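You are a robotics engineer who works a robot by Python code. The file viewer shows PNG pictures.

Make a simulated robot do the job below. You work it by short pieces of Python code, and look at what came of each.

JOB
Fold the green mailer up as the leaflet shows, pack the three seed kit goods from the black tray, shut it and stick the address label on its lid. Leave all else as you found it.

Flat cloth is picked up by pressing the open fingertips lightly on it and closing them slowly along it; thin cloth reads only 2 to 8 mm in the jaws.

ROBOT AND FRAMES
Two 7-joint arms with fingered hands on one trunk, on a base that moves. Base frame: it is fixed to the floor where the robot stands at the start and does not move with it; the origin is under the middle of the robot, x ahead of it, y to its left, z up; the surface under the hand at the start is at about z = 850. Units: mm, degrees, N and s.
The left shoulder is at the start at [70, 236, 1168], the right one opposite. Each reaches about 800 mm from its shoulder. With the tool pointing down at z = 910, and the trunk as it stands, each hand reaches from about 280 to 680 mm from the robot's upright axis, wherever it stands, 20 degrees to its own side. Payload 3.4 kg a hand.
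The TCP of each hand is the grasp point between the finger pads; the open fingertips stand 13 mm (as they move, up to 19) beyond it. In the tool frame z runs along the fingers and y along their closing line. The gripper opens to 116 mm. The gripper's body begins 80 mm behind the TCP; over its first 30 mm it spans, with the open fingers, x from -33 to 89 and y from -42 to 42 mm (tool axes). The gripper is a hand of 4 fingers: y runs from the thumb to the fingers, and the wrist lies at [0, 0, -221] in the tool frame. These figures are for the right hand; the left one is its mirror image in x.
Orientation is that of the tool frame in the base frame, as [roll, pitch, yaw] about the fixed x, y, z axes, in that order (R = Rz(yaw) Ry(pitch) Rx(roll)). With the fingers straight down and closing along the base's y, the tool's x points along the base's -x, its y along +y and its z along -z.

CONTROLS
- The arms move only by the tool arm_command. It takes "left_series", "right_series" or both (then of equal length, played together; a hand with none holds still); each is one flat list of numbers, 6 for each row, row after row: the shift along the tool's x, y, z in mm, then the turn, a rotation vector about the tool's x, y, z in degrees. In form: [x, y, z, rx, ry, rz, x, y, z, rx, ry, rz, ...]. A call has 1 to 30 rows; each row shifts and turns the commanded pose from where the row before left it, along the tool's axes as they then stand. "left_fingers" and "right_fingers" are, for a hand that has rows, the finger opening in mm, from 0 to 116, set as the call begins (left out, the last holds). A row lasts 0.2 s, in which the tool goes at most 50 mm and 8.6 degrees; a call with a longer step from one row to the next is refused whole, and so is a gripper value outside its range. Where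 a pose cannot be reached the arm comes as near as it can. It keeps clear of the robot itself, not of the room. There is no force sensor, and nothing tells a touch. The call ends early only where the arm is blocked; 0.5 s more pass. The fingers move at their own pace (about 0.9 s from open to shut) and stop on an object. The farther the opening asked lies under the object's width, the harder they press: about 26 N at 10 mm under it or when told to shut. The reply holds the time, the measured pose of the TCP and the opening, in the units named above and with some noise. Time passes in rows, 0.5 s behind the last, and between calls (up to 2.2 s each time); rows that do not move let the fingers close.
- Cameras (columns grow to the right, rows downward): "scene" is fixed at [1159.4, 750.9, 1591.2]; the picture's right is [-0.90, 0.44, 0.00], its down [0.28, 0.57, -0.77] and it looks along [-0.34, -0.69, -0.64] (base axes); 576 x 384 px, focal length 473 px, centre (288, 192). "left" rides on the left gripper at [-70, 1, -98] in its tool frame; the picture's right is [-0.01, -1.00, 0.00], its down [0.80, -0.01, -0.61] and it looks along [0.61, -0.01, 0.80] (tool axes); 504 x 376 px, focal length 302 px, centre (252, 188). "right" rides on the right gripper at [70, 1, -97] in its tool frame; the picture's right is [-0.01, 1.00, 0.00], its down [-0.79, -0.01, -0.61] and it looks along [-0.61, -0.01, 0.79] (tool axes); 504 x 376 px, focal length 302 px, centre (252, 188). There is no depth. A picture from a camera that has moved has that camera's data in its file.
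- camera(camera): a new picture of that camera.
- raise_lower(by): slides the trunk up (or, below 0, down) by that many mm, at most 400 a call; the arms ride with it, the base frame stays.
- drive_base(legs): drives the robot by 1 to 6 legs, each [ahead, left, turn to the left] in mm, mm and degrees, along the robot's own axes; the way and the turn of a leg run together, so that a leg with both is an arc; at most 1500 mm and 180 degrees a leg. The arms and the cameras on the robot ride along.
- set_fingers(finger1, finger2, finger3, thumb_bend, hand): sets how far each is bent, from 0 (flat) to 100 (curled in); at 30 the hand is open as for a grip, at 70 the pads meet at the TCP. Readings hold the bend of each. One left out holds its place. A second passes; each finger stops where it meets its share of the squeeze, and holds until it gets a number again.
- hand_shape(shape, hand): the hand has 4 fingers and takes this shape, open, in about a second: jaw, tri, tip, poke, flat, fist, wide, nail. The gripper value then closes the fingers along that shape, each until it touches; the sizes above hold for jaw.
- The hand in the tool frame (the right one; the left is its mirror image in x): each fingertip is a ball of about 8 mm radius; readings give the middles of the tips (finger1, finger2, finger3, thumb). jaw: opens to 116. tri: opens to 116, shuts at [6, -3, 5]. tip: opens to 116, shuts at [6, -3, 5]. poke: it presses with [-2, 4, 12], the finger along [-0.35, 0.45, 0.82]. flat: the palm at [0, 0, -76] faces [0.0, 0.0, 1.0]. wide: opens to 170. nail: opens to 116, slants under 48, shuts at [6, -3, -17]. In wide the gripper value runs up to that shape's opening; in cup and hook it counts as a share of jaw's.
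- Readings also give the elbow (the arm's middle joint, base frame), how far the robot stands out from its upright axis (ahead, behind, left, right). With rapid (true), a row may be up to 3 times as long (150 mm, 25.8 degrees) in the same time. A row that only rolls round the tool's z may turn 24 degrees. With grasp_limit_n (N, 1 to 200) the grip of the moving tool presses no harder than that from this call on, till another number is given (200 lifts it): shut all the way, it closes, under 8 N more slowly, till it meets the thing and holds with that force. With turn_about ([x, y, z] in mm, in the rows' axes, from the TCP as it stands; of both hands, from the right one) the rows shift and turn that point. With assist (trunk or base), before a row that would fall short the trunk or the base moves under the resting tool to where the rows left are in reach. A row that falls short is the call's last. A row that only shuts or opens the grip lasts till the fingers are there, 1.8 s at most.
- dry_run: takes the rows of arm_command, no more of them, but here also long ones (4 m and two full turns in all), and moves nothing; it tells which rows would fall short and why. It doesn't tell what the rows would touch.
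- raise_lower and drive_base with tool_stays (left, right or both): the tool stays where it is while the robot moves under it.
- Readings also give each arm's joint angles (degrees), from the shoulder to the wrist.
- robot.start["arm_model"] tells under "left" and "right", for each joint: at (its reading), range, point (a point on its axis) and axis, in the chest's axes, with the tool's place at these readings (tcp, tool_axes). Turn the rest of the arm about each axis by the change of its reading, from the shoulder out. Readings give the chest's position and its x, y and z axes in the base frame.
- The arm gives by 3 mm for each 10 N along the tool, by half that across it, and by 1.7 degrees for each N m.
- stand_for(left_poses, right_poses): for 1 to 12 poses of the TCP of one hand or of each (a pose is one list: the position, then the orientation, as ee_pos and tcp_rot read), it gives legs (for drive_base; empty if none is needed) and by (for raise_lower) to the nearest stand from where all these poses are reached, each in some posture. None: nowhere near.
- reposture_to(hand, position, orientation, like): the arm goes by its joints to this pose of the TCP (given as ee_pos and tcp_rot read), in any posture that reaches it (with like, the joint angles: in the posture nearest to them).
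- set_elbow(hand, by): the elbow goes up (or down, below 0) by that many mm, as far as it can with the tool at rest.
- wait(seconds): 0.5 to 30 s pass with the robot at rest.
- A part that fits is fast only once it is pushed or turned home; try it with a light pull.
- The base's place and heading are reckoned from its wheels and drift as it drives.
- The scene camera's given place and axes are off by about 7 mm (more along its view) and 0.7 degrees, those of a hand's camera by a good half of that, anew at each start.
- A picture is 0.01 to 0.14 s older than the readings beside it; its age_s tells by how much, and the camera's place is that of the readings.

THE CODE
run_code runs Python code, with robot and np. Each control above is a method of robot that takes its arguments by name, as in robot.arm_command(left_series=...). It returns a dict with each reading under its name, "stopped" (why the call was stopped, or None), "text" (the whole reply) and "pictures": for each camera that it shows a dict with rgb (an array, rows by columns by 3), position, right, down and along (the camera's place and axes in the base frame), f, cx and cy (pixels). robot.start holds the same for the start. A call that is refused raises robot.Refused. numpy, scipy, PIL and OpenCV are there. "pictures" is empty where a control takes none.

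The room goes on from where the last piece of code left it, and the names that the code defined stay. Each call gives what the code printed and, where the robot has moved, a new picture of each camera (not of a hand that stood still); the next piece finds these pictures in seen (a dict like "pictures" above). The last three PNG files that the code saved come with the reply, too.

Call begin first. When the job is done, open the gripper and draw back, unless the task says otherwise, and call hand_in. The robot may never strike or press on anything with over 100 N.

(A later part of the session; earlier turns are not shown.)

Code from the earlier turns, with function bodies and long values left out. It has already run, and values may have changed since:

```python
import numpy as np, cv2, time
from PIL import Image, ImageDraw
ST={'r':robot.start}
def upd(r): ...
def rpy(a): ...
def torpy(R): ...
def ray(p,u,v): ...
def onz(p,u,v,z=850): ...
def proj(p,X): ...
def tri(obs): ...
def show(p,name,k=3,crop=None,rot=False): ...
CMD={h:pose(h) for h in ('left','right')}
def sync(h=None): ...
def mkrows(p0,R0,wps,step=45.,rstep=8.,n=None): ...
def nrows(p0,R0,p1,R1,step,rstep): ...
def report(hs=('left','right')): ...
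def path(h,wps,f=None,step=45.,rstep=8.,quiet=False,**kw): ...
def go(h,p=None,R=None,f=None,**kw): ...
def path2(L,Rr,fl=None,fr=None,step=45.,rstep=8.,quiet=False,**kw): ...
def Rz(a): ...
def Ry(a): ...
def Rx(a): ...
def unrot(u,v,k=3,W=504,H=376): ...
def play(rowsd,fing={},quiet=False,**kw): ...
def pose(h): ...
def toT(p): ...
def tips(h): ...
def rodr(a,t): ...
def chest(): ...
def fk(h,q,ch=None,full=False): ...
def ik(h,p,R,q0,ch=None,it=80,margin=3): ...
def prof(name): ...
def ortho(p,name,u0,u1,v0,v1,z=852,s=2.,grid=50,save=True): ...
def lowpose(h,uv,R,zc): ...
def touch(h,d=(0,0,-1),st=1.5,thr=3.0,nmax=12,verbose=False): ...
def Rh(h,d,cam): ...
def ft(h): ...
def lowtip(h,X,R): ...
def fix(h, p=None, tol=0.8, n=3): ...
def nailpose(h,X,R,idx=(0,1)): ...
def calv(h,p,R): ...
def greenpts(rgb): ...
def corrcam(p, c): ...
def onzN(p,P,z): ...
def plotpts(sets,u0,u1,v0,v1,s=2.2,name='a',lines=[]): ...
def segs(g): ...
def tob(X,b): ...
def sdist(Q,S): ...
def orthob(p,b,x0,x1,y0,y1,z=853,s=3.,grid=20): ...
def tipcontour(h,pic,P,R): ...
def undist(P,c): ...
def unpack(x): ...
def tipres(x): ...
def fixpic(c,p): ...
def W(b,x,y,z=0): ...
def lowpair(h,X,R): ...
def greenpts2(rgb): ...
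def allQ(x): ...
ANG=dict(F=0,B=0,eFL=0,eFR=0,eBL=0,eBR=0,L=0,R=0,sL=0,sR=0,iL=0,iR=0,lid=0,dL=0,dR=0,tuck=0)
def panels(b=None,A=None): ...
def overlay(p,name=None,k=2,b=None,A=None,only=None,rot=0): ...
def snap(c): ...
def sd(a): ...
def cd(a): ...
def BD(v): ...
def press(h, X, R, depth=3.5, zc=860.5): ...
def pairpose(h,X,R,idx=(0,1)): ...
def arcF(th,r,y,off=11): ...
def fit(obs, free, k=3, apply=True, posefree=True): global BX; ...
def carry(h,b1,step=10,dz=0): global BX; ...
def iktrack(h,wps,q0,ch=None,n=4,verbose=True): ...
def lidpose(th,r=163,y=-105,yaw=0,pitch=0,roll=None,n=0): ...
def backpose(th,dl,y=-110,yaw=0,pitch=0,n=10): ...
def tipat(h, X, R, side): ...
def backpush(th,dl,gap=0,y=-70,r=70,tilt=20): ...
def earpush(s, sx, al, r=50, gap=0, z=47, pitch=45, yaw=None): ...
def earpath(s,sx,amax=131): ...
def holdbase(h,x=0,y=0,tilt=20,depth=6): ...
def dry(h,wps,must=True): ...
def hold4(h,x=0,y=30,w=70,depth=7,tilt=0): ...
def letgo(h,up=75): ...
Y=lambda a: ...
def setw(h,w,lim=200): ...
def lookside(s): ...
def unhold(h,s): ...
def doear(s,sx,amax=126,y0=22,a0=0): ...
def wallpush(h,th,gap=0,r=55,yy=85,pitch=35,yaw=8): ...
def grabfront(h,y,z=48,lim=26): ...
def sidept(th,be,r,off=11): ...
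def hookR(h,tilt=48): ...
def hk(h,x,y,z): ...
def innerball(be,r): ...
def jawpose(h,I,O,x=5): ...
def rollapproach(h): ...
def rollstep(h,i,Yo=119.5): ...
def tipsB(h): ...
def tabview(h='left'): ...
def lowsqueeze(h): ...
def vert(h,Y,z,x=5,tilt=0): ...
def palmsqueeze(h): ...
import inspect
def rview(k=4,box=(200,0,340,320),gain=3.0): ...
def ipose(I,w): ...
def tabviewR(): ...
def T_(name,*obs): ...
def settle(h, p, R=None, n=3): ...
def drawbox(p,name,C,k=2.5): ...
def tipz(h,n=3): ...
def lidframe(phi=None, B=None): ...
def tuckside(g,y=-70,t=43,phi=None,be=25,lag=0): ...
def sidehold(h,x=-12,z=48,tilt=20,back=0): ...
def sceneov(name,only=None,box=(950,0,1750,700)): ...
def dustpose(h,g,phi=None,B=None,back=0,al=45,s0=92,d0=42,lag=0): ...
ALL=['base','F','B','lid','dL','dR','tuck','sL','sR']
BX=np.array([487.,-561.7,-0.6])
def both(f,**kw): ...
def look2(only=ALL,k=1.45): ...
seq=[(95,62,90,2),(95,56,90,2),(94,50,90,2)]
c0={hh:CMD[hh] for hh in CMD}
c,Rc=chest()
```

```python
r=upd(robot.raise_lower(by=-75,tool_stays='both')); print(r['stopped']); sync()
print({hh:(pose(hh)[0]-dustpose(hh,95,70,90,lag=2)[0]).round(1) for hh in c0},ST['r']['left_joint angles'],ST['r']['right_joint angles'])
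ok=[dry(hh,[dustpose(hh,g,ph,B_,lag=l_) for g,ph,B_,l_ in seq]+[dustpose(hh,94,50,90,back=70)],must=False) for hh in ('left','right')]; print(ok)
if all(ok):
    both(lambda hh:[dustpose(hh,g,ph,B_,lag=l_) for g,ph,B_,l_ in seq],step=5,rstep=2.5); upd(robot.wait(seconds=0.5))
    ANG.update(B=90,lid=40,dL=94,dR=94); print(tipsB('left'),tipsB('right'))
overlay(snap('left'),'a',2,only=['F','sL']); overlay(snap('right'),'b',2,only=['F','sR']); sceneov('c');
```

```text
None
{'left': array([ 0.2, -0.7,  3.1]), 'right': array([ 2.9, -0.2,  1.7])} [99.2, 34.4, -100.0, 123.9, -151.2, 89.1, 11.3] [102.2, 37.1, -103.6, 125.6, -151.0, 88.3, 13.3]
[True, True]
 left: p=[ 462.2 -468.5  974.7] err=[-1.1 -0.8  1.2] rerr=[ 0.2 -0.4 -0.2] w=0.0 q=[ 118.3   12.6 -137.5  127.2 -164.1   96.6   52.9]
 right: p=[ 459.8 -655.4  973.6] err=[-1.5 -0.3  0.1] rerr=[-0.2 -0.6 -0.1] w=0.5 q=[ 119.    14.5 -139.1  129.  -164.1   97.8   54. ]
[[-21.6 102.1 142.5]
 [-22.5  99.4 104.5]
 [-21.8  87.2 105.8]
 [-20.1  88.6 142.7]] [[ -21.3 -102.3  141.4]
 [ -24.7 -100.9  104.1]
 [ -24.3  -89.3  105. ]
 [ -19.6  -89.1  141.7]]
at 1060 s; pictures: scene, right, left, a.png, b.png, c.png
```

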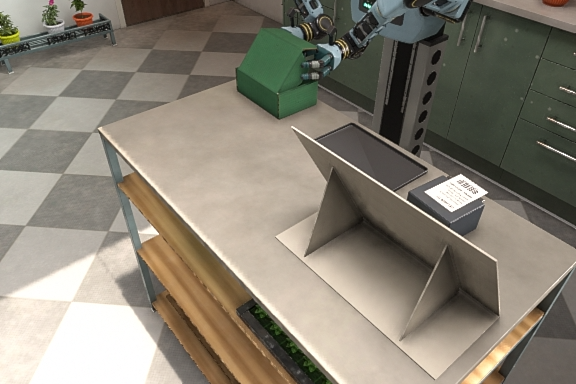

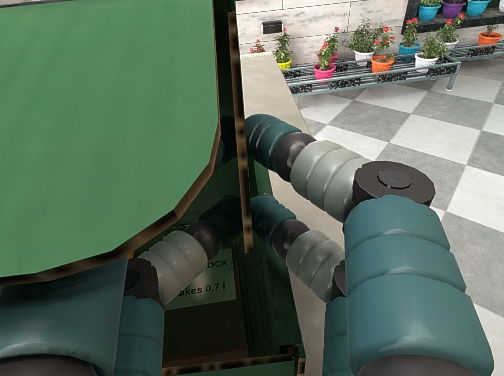

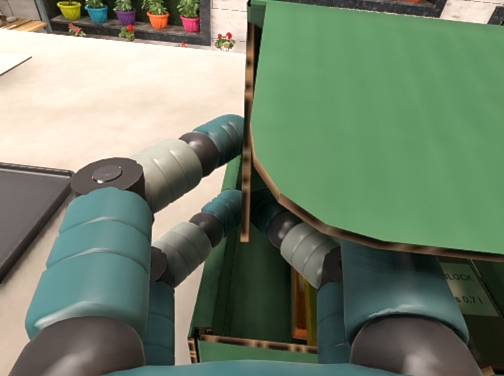

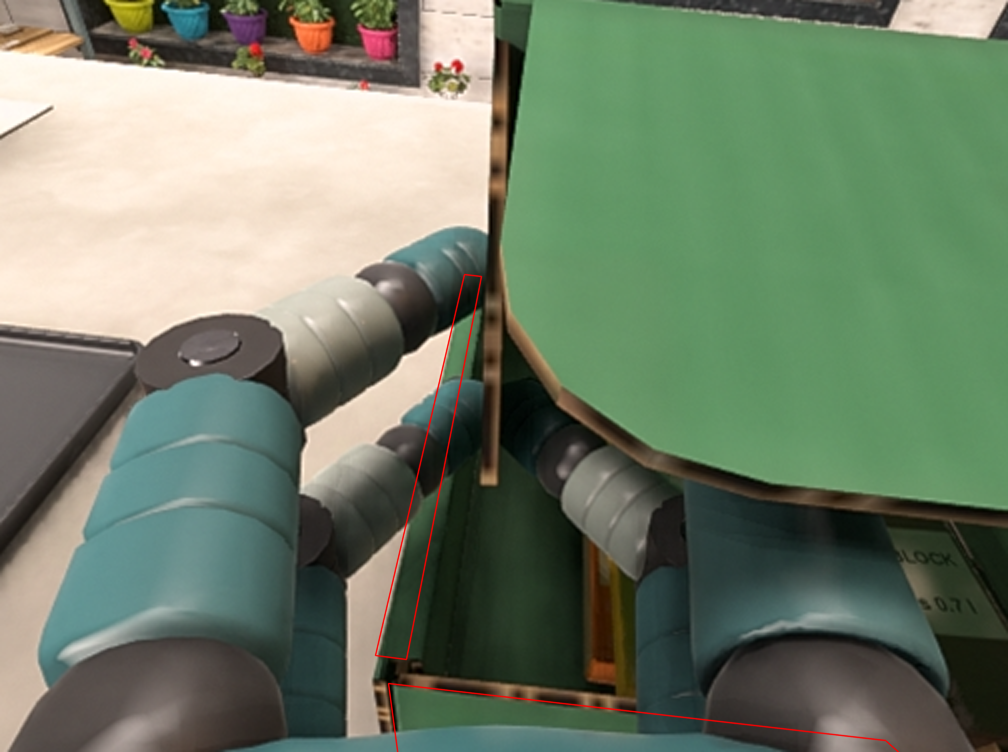

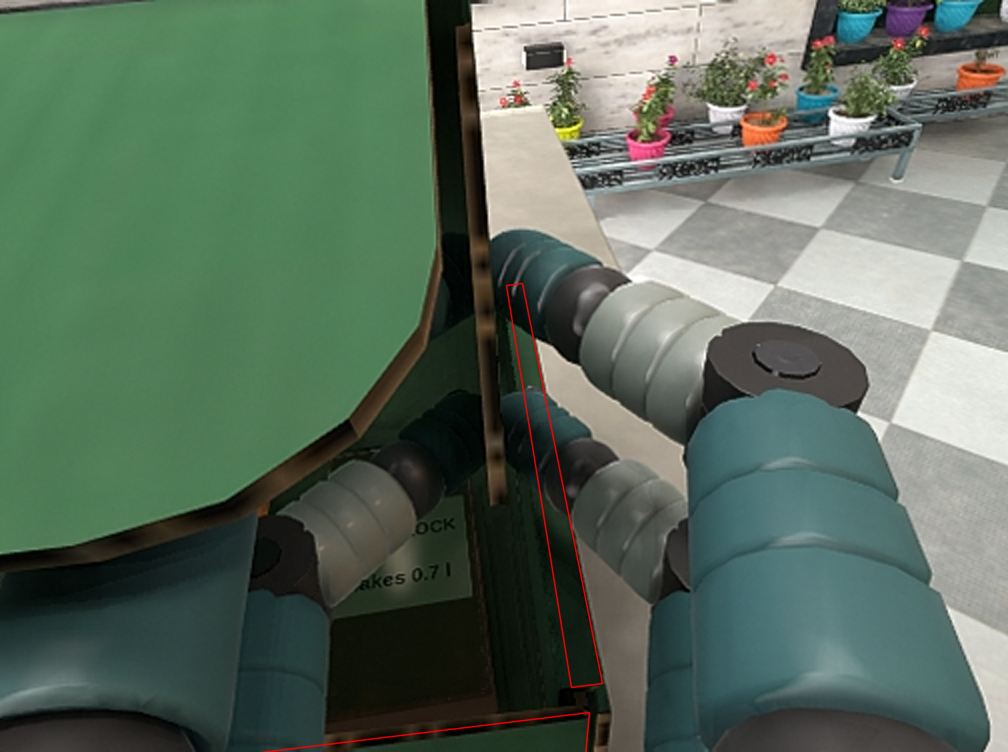

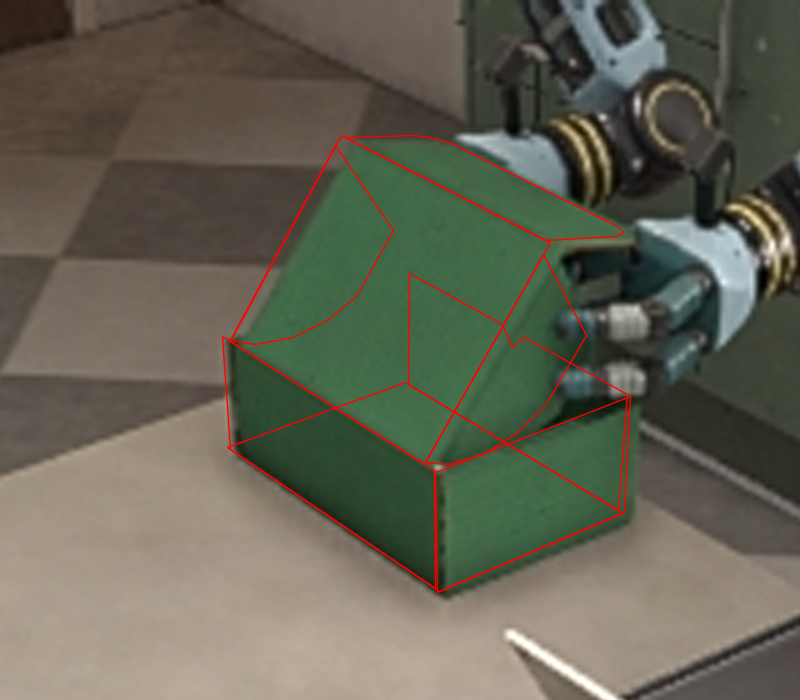

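```python
both(lambda hh:[dustpose(hh,91,50,90,lag=2)],step=2,rstep=2,quiet=True)
both(lambda hh:[CMD[hh]],fl=20,fr=20,quiet=True); upd(robot.wait(seconds=1.0)); print(ST['r']['left_gripper_width'],ST['r']['right_gripper_width'])
ANG.update(dL=88,dR=88)
look2(); sceneov('c');
```

```text
20.1 22.2
at 1064 s; pictures: scene, right, left, a.png, c.png
```

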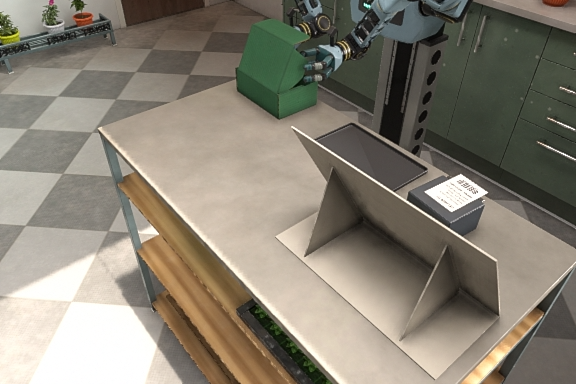

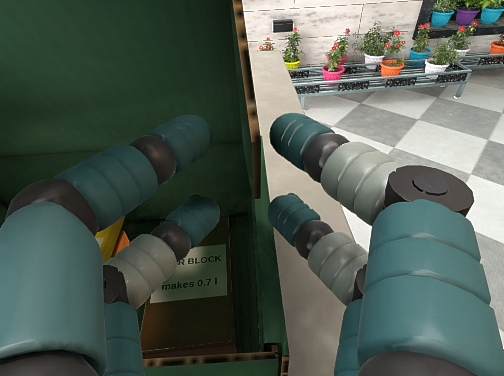

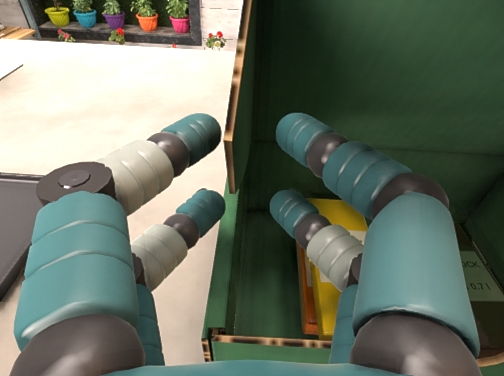

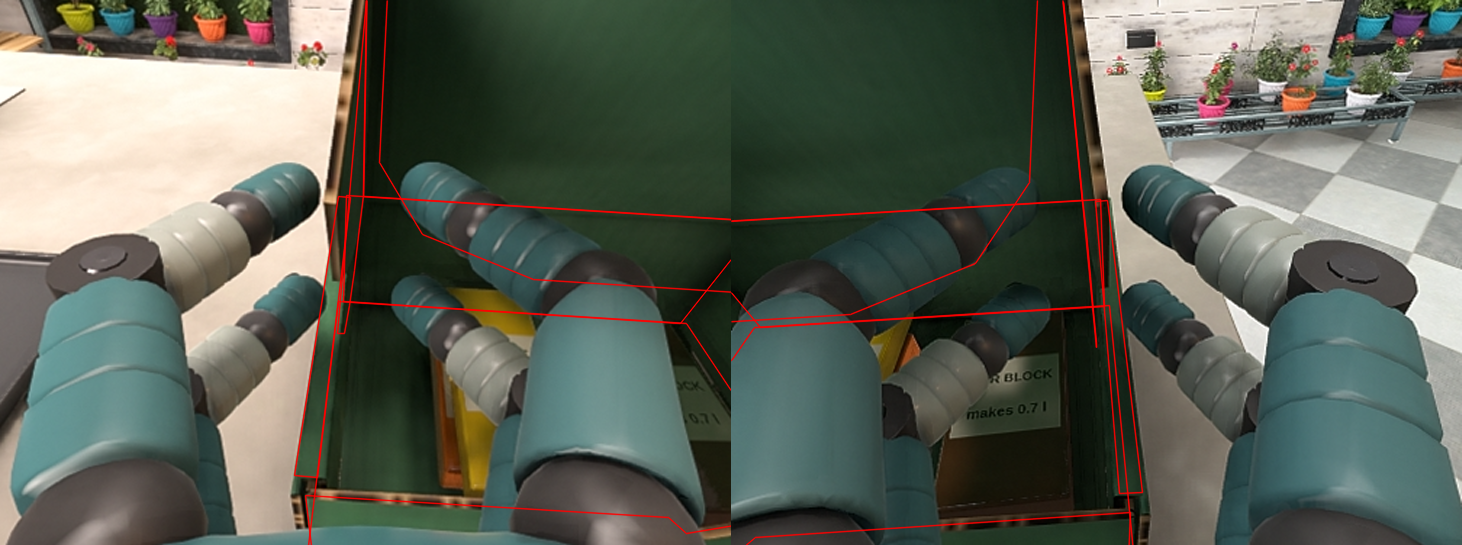

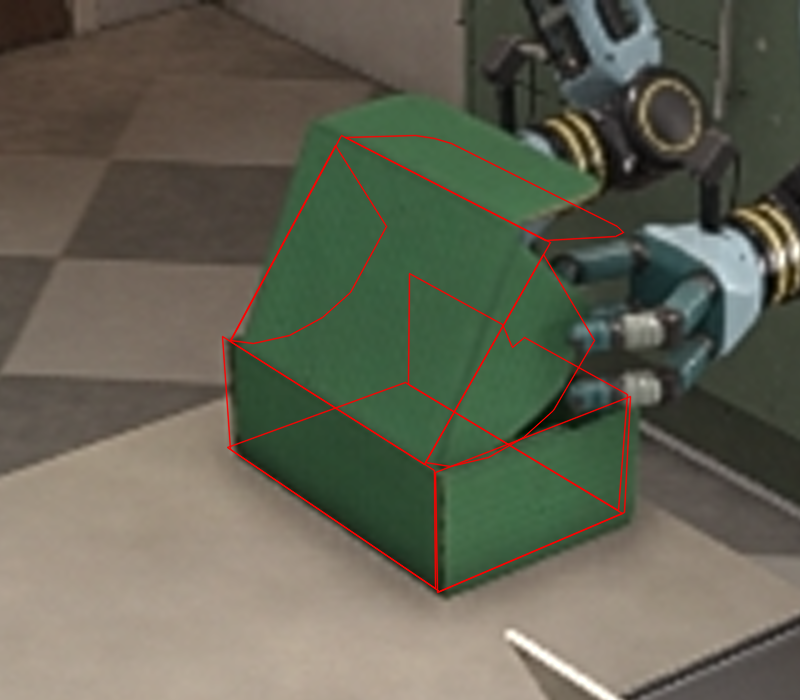

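```python
a0=snap('left')['rgb']; b0=snap('right')['rgb']
upd(robot.wait(seconds=3))
pl=snap('left'); pr=snap('right')
im=np.hstack([x[0:280,190:310] for x in (a0,pl['rgb'],b0,pr['rgb'])])
Image.fromarray(cv2.resize(np.clip(255*(im/255.)**0.65,0,255).astype(np.uint8),None,fx=3,fy=3,interpolation=cv2.INTER_CUBIC)).save('a.png')
ANG.update(lid=26,dL=85,dR=85); sceneov('c');
```

```text
at 1067 s; pictures: scene, a.png, c.png
```

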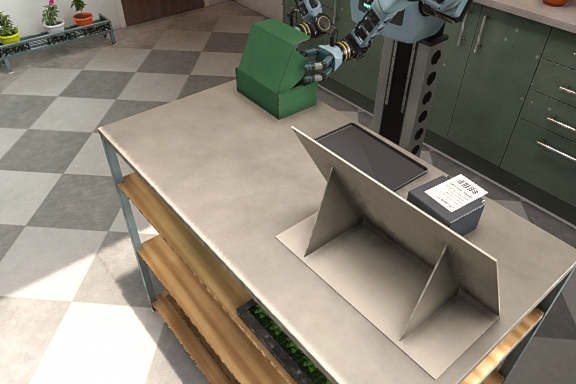

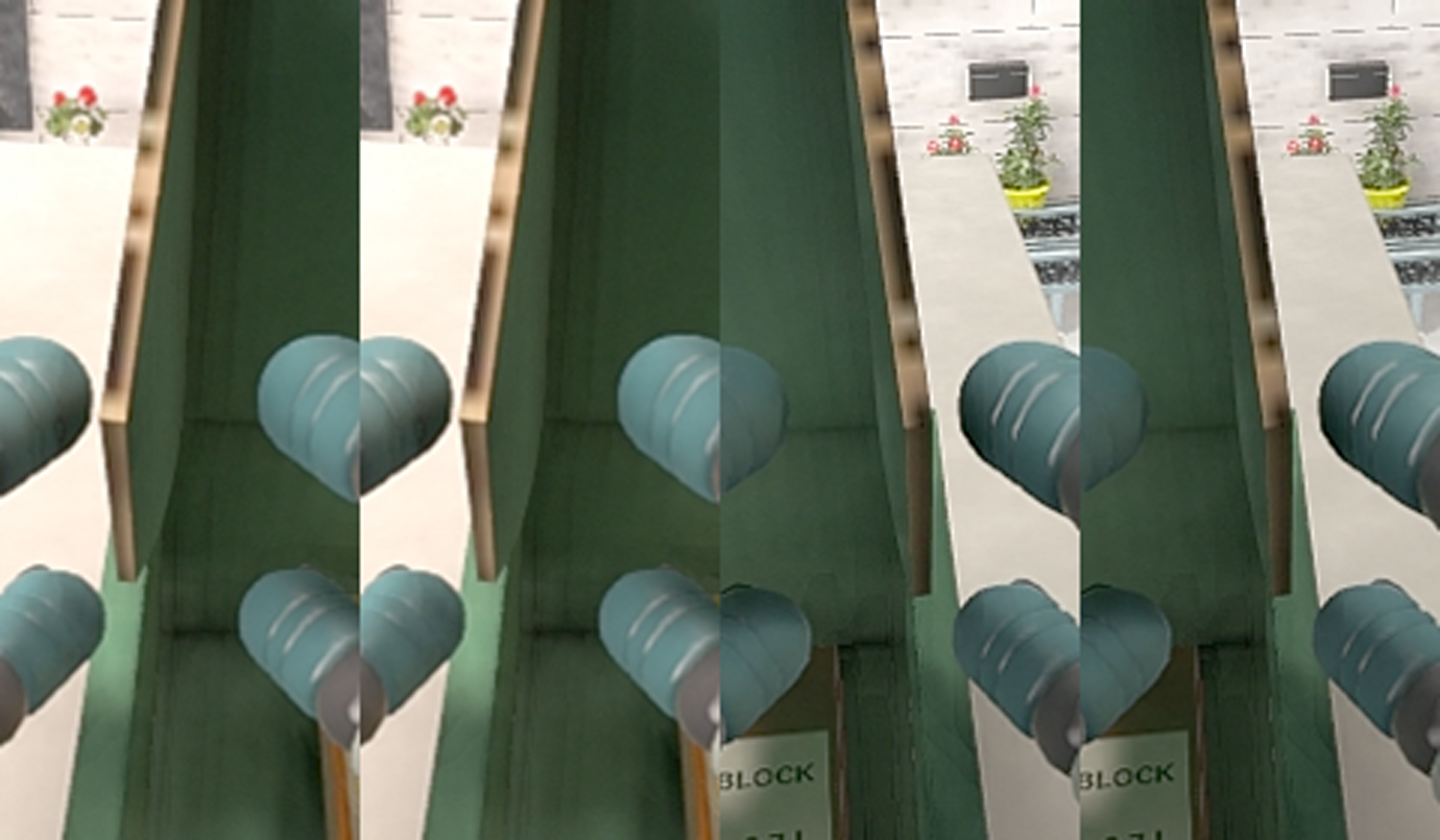

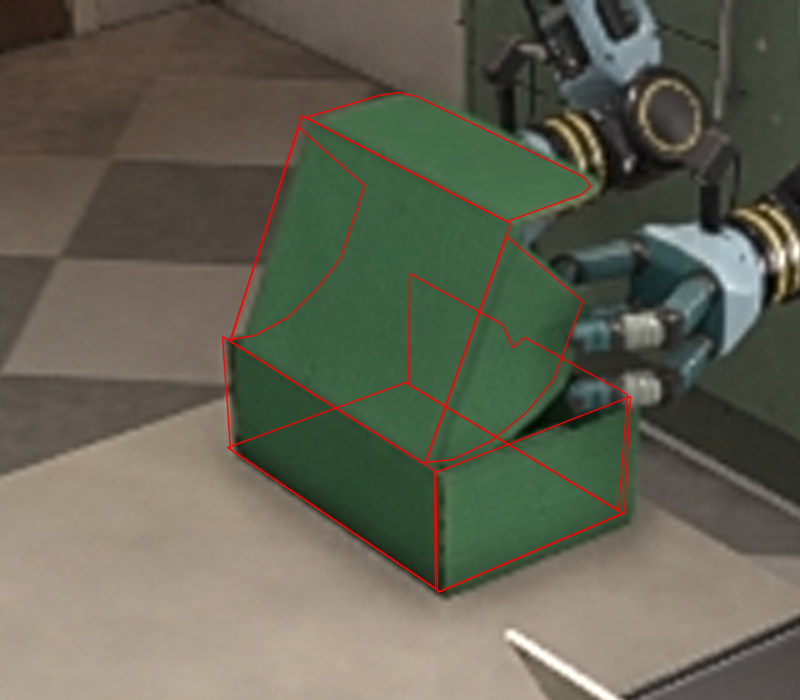

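```python
both(lambda hh:[dustpose(hh,91,50,90,lag=2,back=70)],step=8)
look2()
def sidepose(hh,x,y,z,d,cam):
    s=1 if hh=='left' else -1; return W(BX,x,s*y,z),Rh(hh,BD((d[0],s*d[1],d[2])),BD((cam[0],s*cam[1],cam[2])))
W1=lambda hh:[sidepose(hh,-110,150,160,(1,-0.2,-0.35),(0,0.1,1)),sidepose(hh,-90,230,190,(0.6,-0.4,-0.8),(0,1,0.6))]
print([dry(hh,W1(hh),must=False) for hh in ('left','right')]); sceneov('c');
```

```text
left: p=[ 393.5 -466.1  978.3] err=[-0.   1.1 -1.3] rerr=[ 0.   0.  -0.2] w=20.1 q=[ 126.3    3.5 -139.6  140.2 -155.2  104.4   63.9]
 right: p=[ 390.7 -654.   978.4] err=[-0.8  0.2 -1.2] rerr=[-0.  -0.1 -0.2] w=22.1 q=[ 126.9    4.5 -140.8  142.1 -154.5  105.7   65.3]
left hand would fall short: row 1, 2 (row 1: joint 4 at its end (1 is at the shoulder); short by 55.0 mm and 16.0 degrees; another posture of the arm reaches the last pose; with assist the robot looks for a place from which the rows are in reach)
right hand would fall short: row 1, 2 (row 1: joint 4 at its end (1 is at the shoulder); short by 61.0 mm and 18.0 degrees; another posture of the arm reaches the last pose; with assist the robot looks for a place from which the rows are in reach)
[False, False]
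at 1069 s; pictures: scene, right, left, a.png, c.png
```

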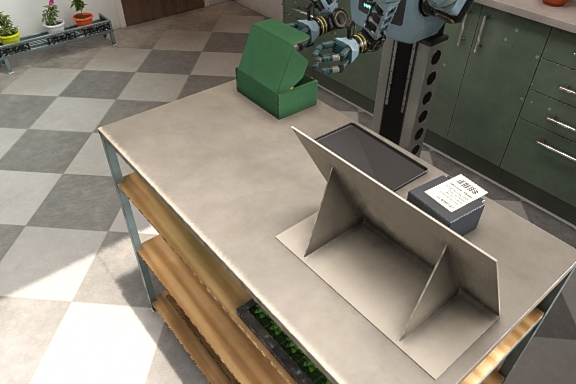

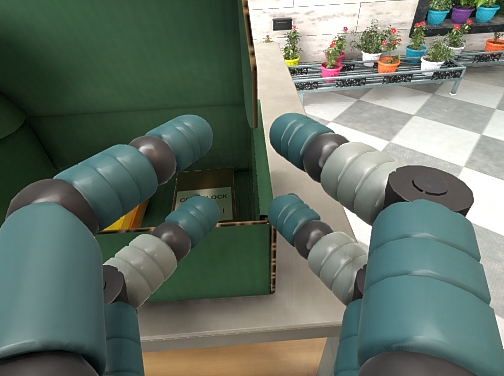

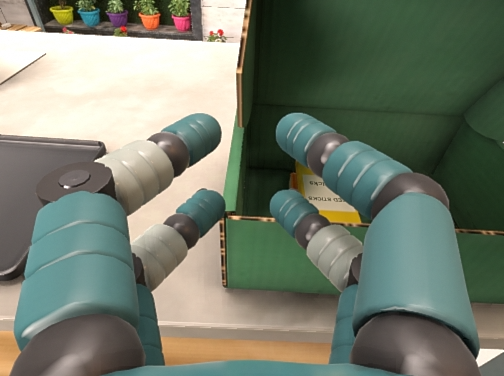

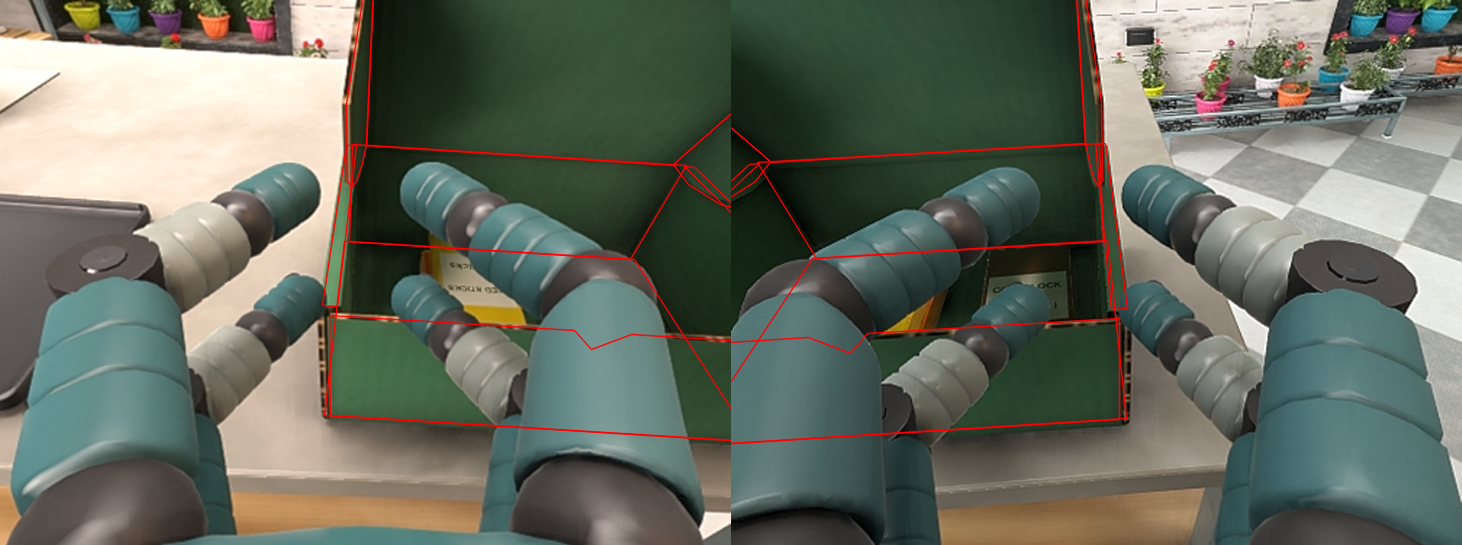

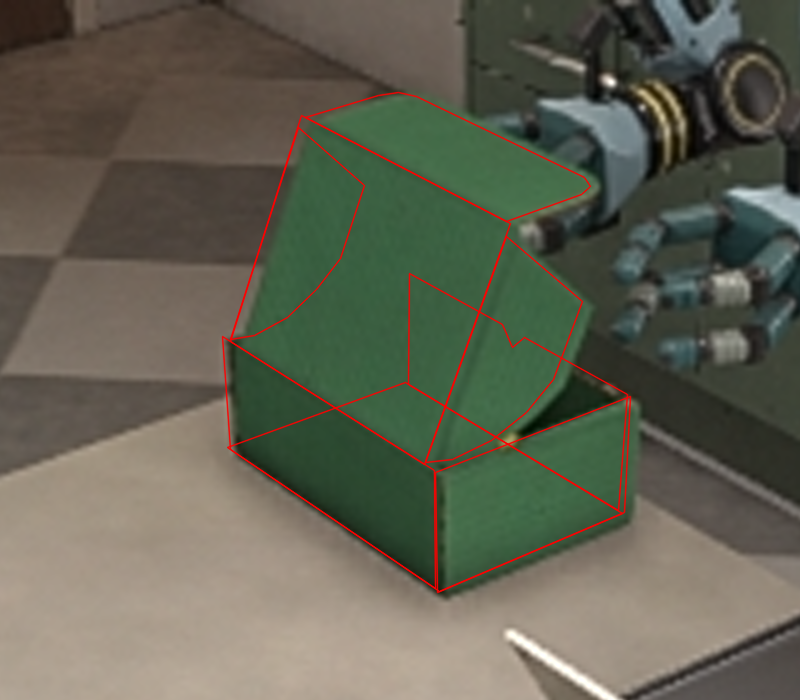

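```python
W1=lambda hh:[sidepose(hh,-88,150,130,(0.9,-0.4,-0.15),(0,0,1)),sidepose(hh,-70,215,140,(0.6,-0.7,-0.4),(0.2,0.3,1)),sidepose(hh,-40,260,150,(0.1,-0.6,-0.8),(0.7,1,0))]
ok=[dry(hh,W1(hh),must=False) for hh in ('left','right')]; print(ok)
if all(ok):
    both(W1,step=30)
    r=upd(robot.raise_lower(by=70)); sync(); print(chest()[0])
```

```text
left hand would fall short: row 1, 2, 3 (row 1: joint 3, 4, 5 at its end (1 is at the shoulder); short by 45.0 mm and 20.0 degrees; another posture of the arm reaches the last pose; with assist the robot looks for a place from which the rows are in reach)
right hand would fall short: row 1, 2, 3 (row 1: joint 3, 4 at its end (1 is at the shoulder); short by 51.0 mm and 24.0 degrees; another posture of the arm reaches the last pose; with assist the robot looks for a place from which the rows are in reach)
[False, False]
at 1069 s; pictures: scene
```

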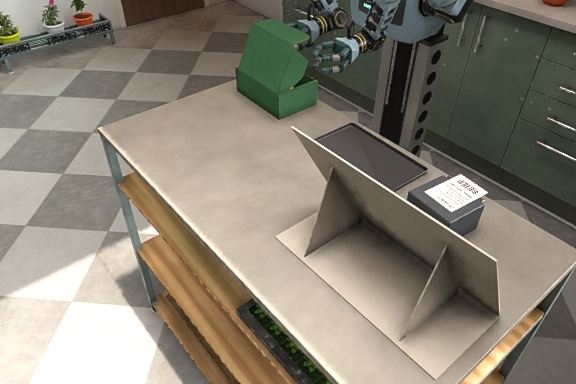

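```python
r=upd(robot.drive_base(legs=[[-100,0,0]],tool_stays='both')); print(r['stopped']); sync(); print(ST['r']['left_joint angles'],ST['r']['right_joint angles'])
W1=lambda hh:[sidepose(hh,-100,150,130,(0.9,-0.05,-0.45),(0,0,1)),sidepose(hh,-100,215,140,(0.6,-0.3,-0.75),(0.7,0.3,0.5)),sidepose(hh,-90,260,150,(0.2,-0.5,-0.85),(0.4,1,0))]
ok=[dry(hh,W1(hh),must=False) for hh in ('left','right')]; print(ok)
if all(ok):
    both(W1,step=30)
```

```text
None
[126.5, 5.6, -145.4, 123.1, -160.6, 86.0, 60.0] [127.0, 7.3, -146.4, 125.0, -160.5, 87.4, 60.4]
[True, True]
 left: p=[ 400.6 -300.4 1001.9] err=[0.9 0.3 1.9] rerr=[ 0.3 -0.  -0. ] w=20.1 q=[ 122.4   55.5 -121.6   82.   -46.8   67.7  -11.5]
 right: p=[ 394.1 -821.2 1000.7] err=[-0.2 -0.5  0.7] rerr=[0.  0.2 0.2] w=22.1 q=[ 123.2   58.9 -121.6   84.1  -48.4   68.1  -10.5]
at 1075 s; pictures: scene, right, left
```

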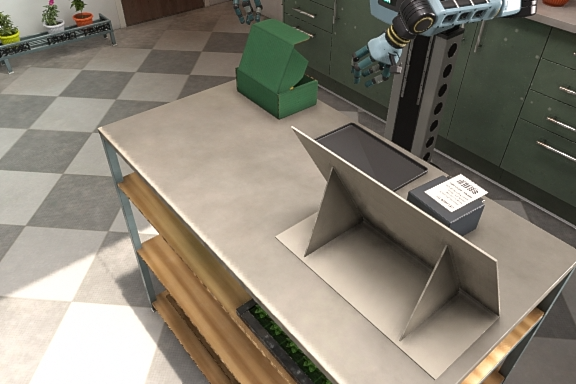

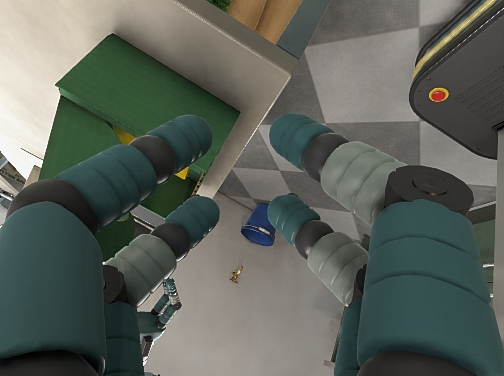

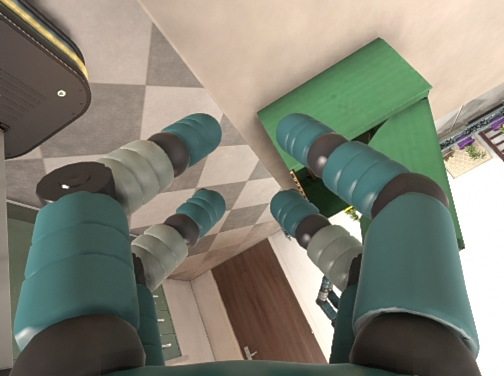

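```python
r=upd(robot.raise_lower(by=90)); sync()
r=upd(robot.drive_base(legs=[[165,0,0]],tool_stays='both')); print(r['stopped']); sync(); print(chest()[0],ST['r']['left_joint angles'],ST['r']['right_joint angles'])
setw('right',116); setw('left',116)
Ro=Rh('right',BD((0,0.64,-0.77)),BD((0,-1,0)))
wps=[(W(BX,-68,-250,150),Ro),(W(BX,-68,-170,100),Ro)]; dry('right',wps); path('right',wps,step=25)
wps=[(W(BX,0,230,170),Rh('left',BD((0,-0.55,-0.83)),BD((0,1,0))))]; dry('left',wps); path('left',wps); upd(robot.wait(seconds=0.5))
pr=snap('right'); pl=snap('left'); overlay(pr,'a',2.5,only=ALL+['R']); overlay(pl,'b',2.5,only=ALL+['L']);
```

```text
None
[   1.9 -554.5 1198.2] [132.8, 90.1, -117.0, 124.1, -63.1, 76.0, 7.6] [134.1, 94.0, -116.9, 124.9, -64.2, 78.8, 7.4]
 right: p=[ 415.6 -731.3  950.6] err=[-1.6 -0.4  0.6] rerr=[-0.1 -0.2  0.1] w=114.7 q=[ 108.9   72.9 -124.6  115.6  -54.5   50.4   23.2]
 left: p=[ 489.2 -330.2 1019.6] err=[-0.2  1.6 -0.4] rerr=[0.1 0.2 0.1] w=114.6 q=[ 117.9   61.4 -123.7   95.4  -45.8   66.5   18.9]
at 1088 s; pictures: scene, right, left, a.png, b.png
```

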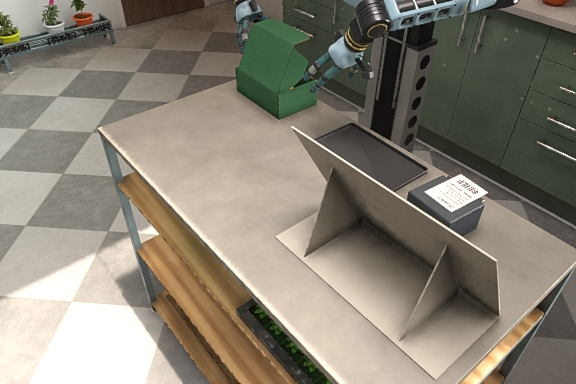

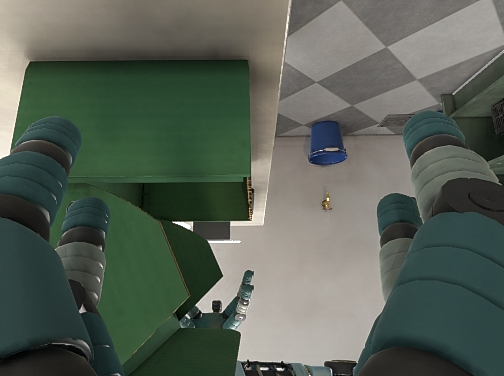

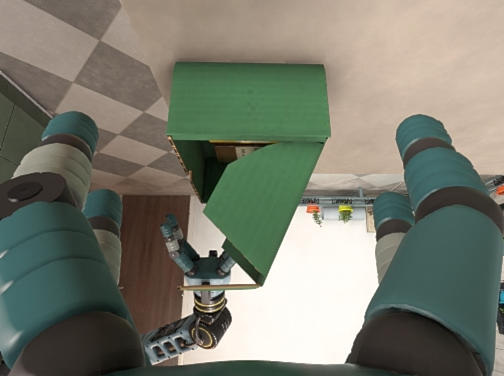

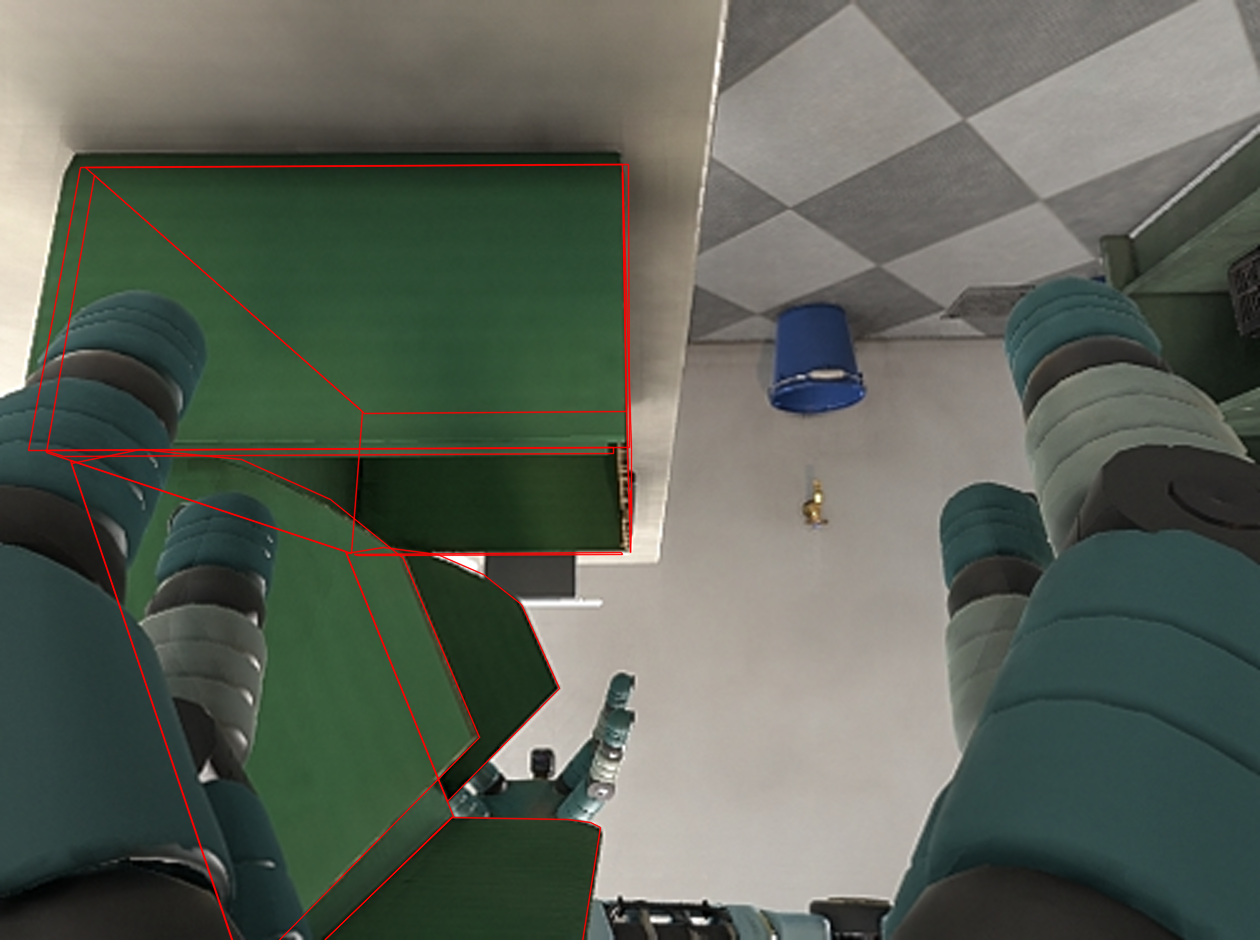

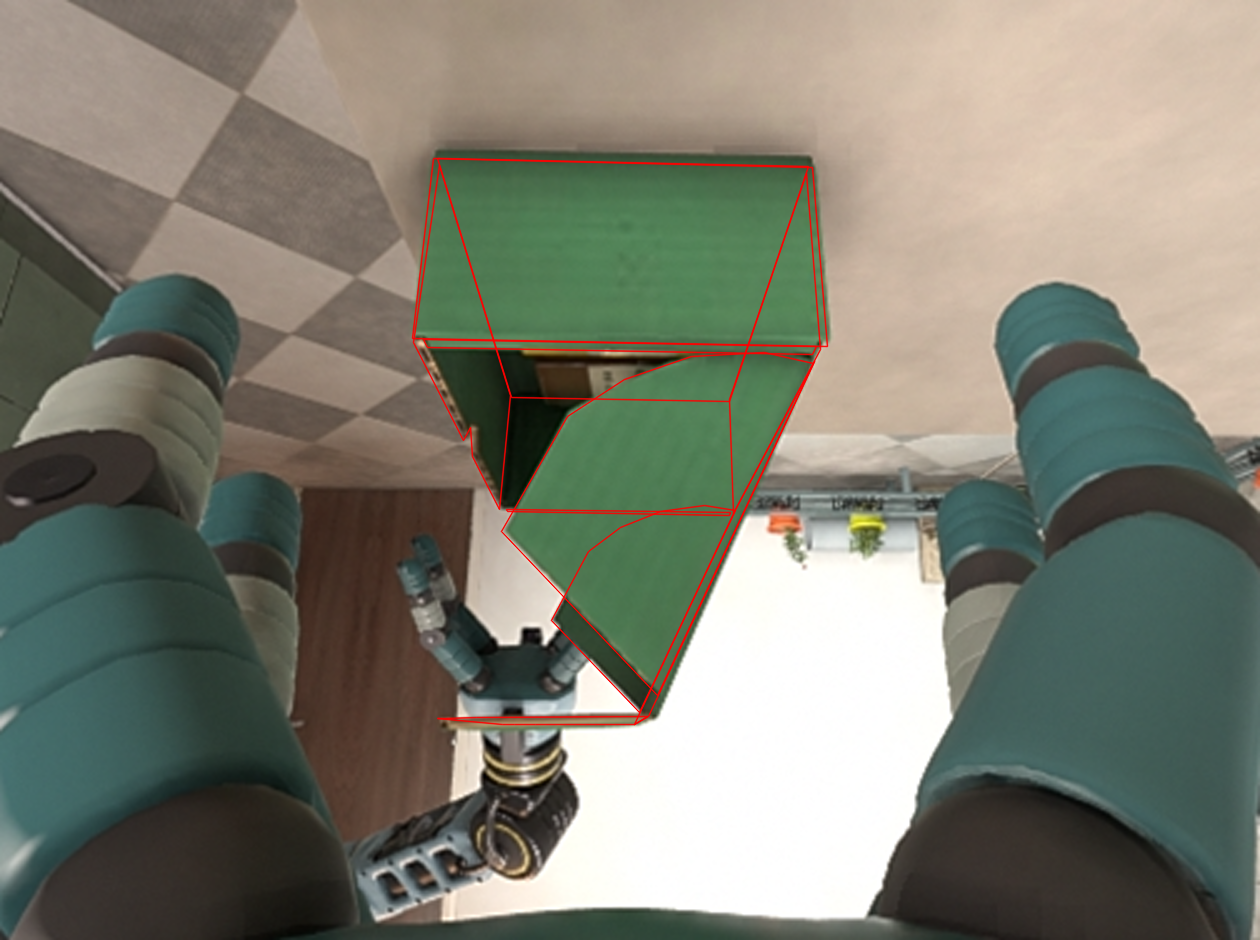

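```python
BX[0]=488.; ANG.update(F=90)
def twoball(I,O,y=0,h='left'):
    # I: rear ball (x,z), O: front ball (x,z) in the box frame
    I=np.array(I,float); O=np.array(O,float); d=I-O; L=np.linalg.norm(d); d/=L
    ax=np.array([d[1],0,-d[0]]); R=Rh(h,BD(ax),BD((0,1 if h=='left' else -1,0))); M=(I+O)/2
    return (W(BX,M[0],y,M[1])-5*R[:,2],R),L-16,np.degrees(np.arctan2(-ax[2],ax[0]))
def vballs(phi,g,w,t=44,B=90,pmax=97,gap=0,off=9.5):
    H,es,ed=lidframe(phi,B); et=es*cd(g)+ed*sd(g); nt=es*sd(g)-ed*cd(g)
    O=H+139*es+t*et+(off+gap)*nt; L=w+16
    dO=(O-H)@ed; ds=np.sqrt(L*L-(dO+off)**2); I=O-ds*es-(dO+off)*ed
    I=I[[0,2]];O=O[[0,2]]; d=I-O; pit=90-np.degrees(np.arctan2(d[1],d[0]))
    if pit>pmax: I=O+L*np.array([sd(pmax),cd(pmax)])
    return I,O
def vpose(*a,**k): return twoball(*vballs(*a,**k))[0]
SEQ=[(64,63,52),(58,72,52),(52,79,52),(46,86,52),(41,95,48),(37,102,45),(33,106,45),(29,106,45),(25,106,45)]
for s_ in SEQ:
    I,O=vballs(*s_); P,w,pit=twoball(I,O); print(s_,I.round(1),O.round(1),round(pit,1))
setw('left',52)
P0=vpose(64,63,52,gap=8); wps=[(W(BX,-10,200,270),Rh('left',(0,-0.2,-1),(0,1,0))),(P0[0]+[0,0,40],P0[1]),P0]
dry('left',wps+[vpose(*s_) for s_ in SEQ]); path('left',wps,step=30); print(tipsB('left'))
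def sideview(name='a',only=None,k=2.5):
    p=snap('right'); im=overlay(p,None,k,only=only or ['F','lid','tuck','R']); Image.fromarray(np.ascontiguousarray(im[::-1,::-1])).save(name+'.png'); return p
sideview(); sceneov('c');
```

```text
(64, 63, 52) [ 34.2 206.4] [-33.3 214.7] 97.0
(58, 72, 52) [ 20.3 187.7] [-47.2 196. ] 97.0
(52, 79, 52) [ 10.3 173.3] [-57.6 177.5] 93.6
(46, 86, 52) [  2.9 164.2] [-64.9 158.5] 85.2
(41, 95, 48) [ -5.7 159.2] [-67.  140.7] 73.2
(37, 102, 45) [-12.  154.4] [-66.7 127.3] 63.7
(33, 106, 45) [-14.3 146.5] [-67.  115.9] 59.9
(29, 106, 45) [-18.7 140.4] [-69.2 106.2] 55.9
(25, 106, 45) [-22.8 133.9] [-70.7  96.3] 51.9
 left: p=[ 491.2 -564.1 1069.3] err=[ 1.9 -2.4 -4.2] rerr=[ 0.3 -0.   0.2] w=51.1 q=[ 119.2    1.9 -117.2   65.7  -47.1   85.8   52.5]
[[-31.9  15.9 218.4]
 [-31.9 -21.2 218.1]
 [ 36.4 -20.7 209.7]
 [ 36.3  17.1 210.7]]
at 1094 s; pictures: scene, left, a.png, c.png
```

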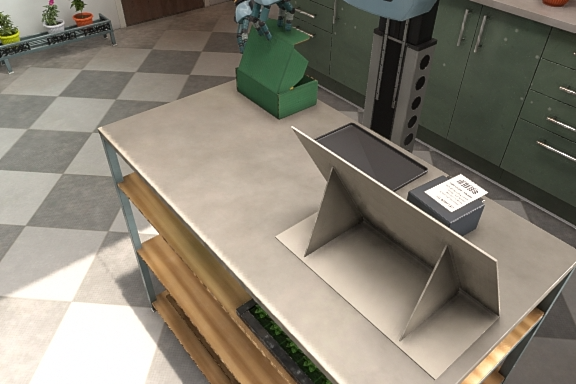

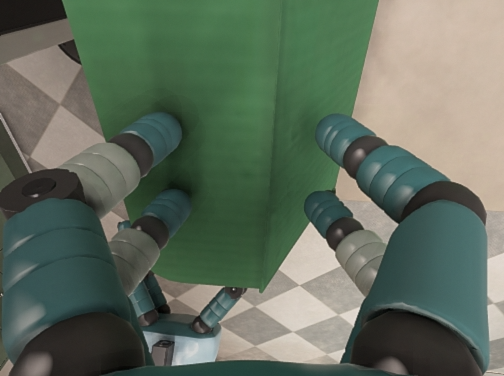

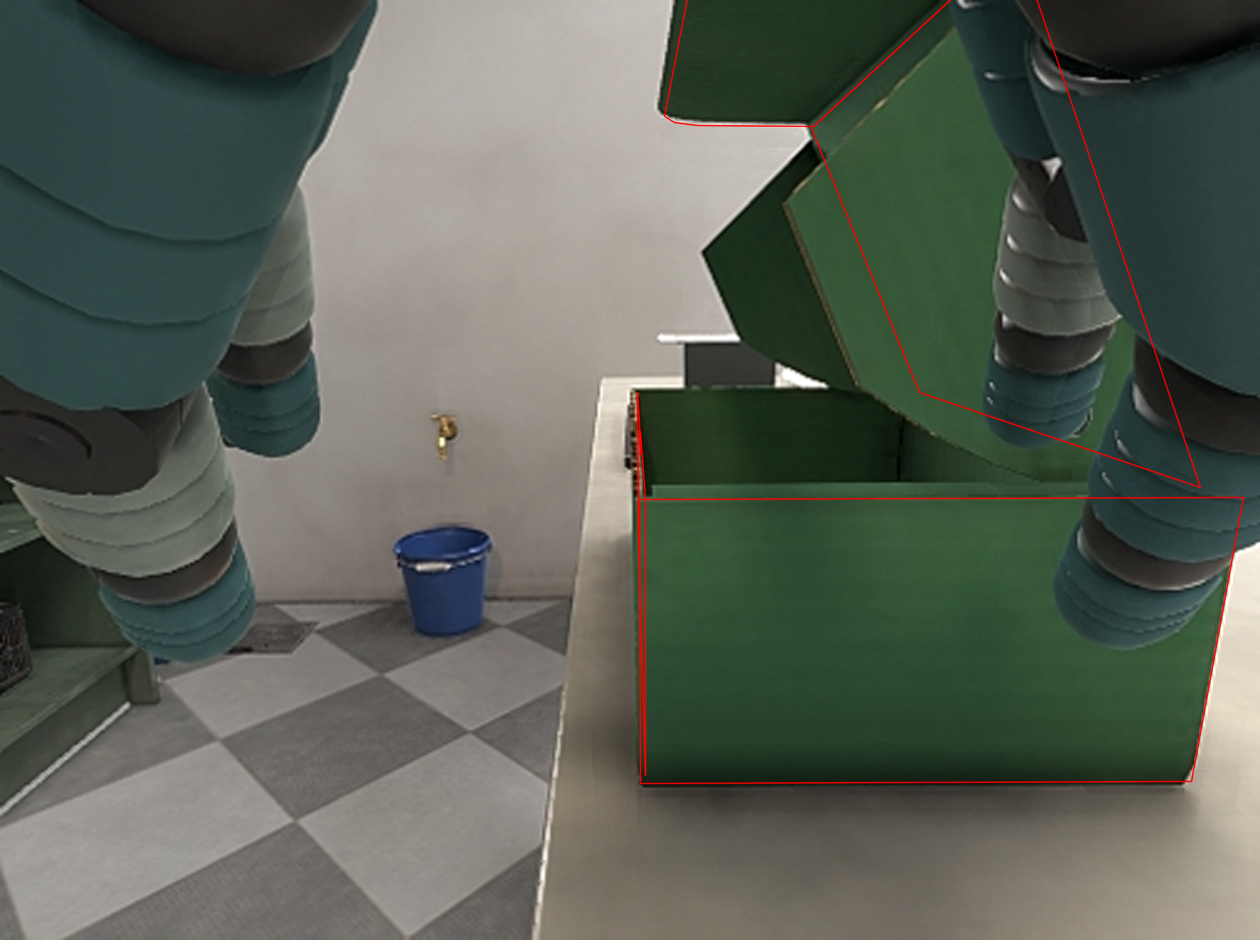

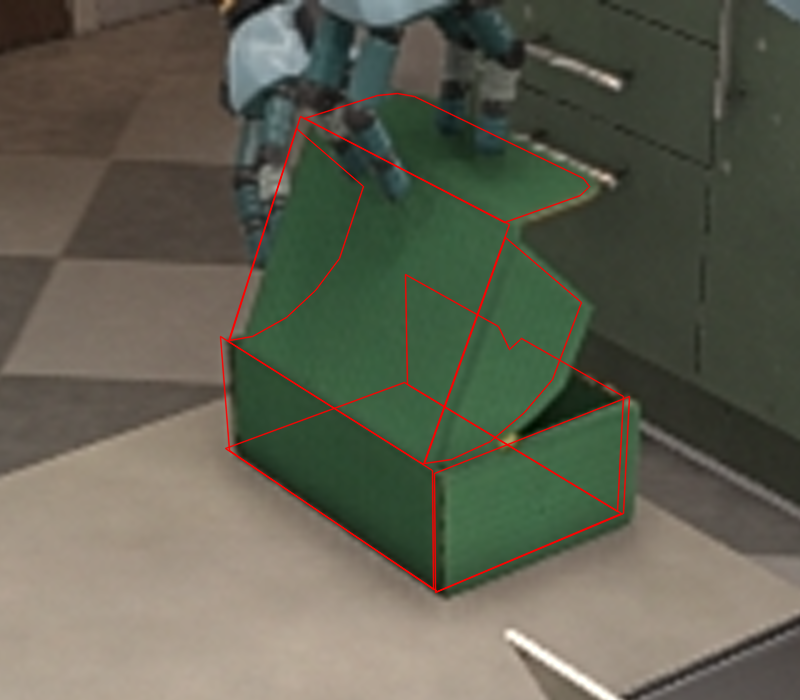

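```python
path('left',[vpose(*s_) for s_ in SEQ[:4]],step=4,rstep=2.5); t=tipz('left',2); print(np.c_[tob(t,BX),t[:,2]-850].round(1))
ANG.update(lid=44,tuck=86,dL=88,dR=88); sideview(); sceneov('c');
```

```text
left: p=[ 457.8 -560.5 1015.4] err=[ 1.2  0.9 -0.9] rerr=[0.3 0.4 0.3] w=51.1 q=[ 125.4    6.8 -122.9   92.2  -57.    64.4   67.9]
[[-64.4  19.5 157.5]
 [-64.4 -17.6 157.1]
 [  4.3 -17.1 162.4]
 [  3.9  20.7 163.4]]
at 1099 s; pictures: scene, left, a.png, c.png
```

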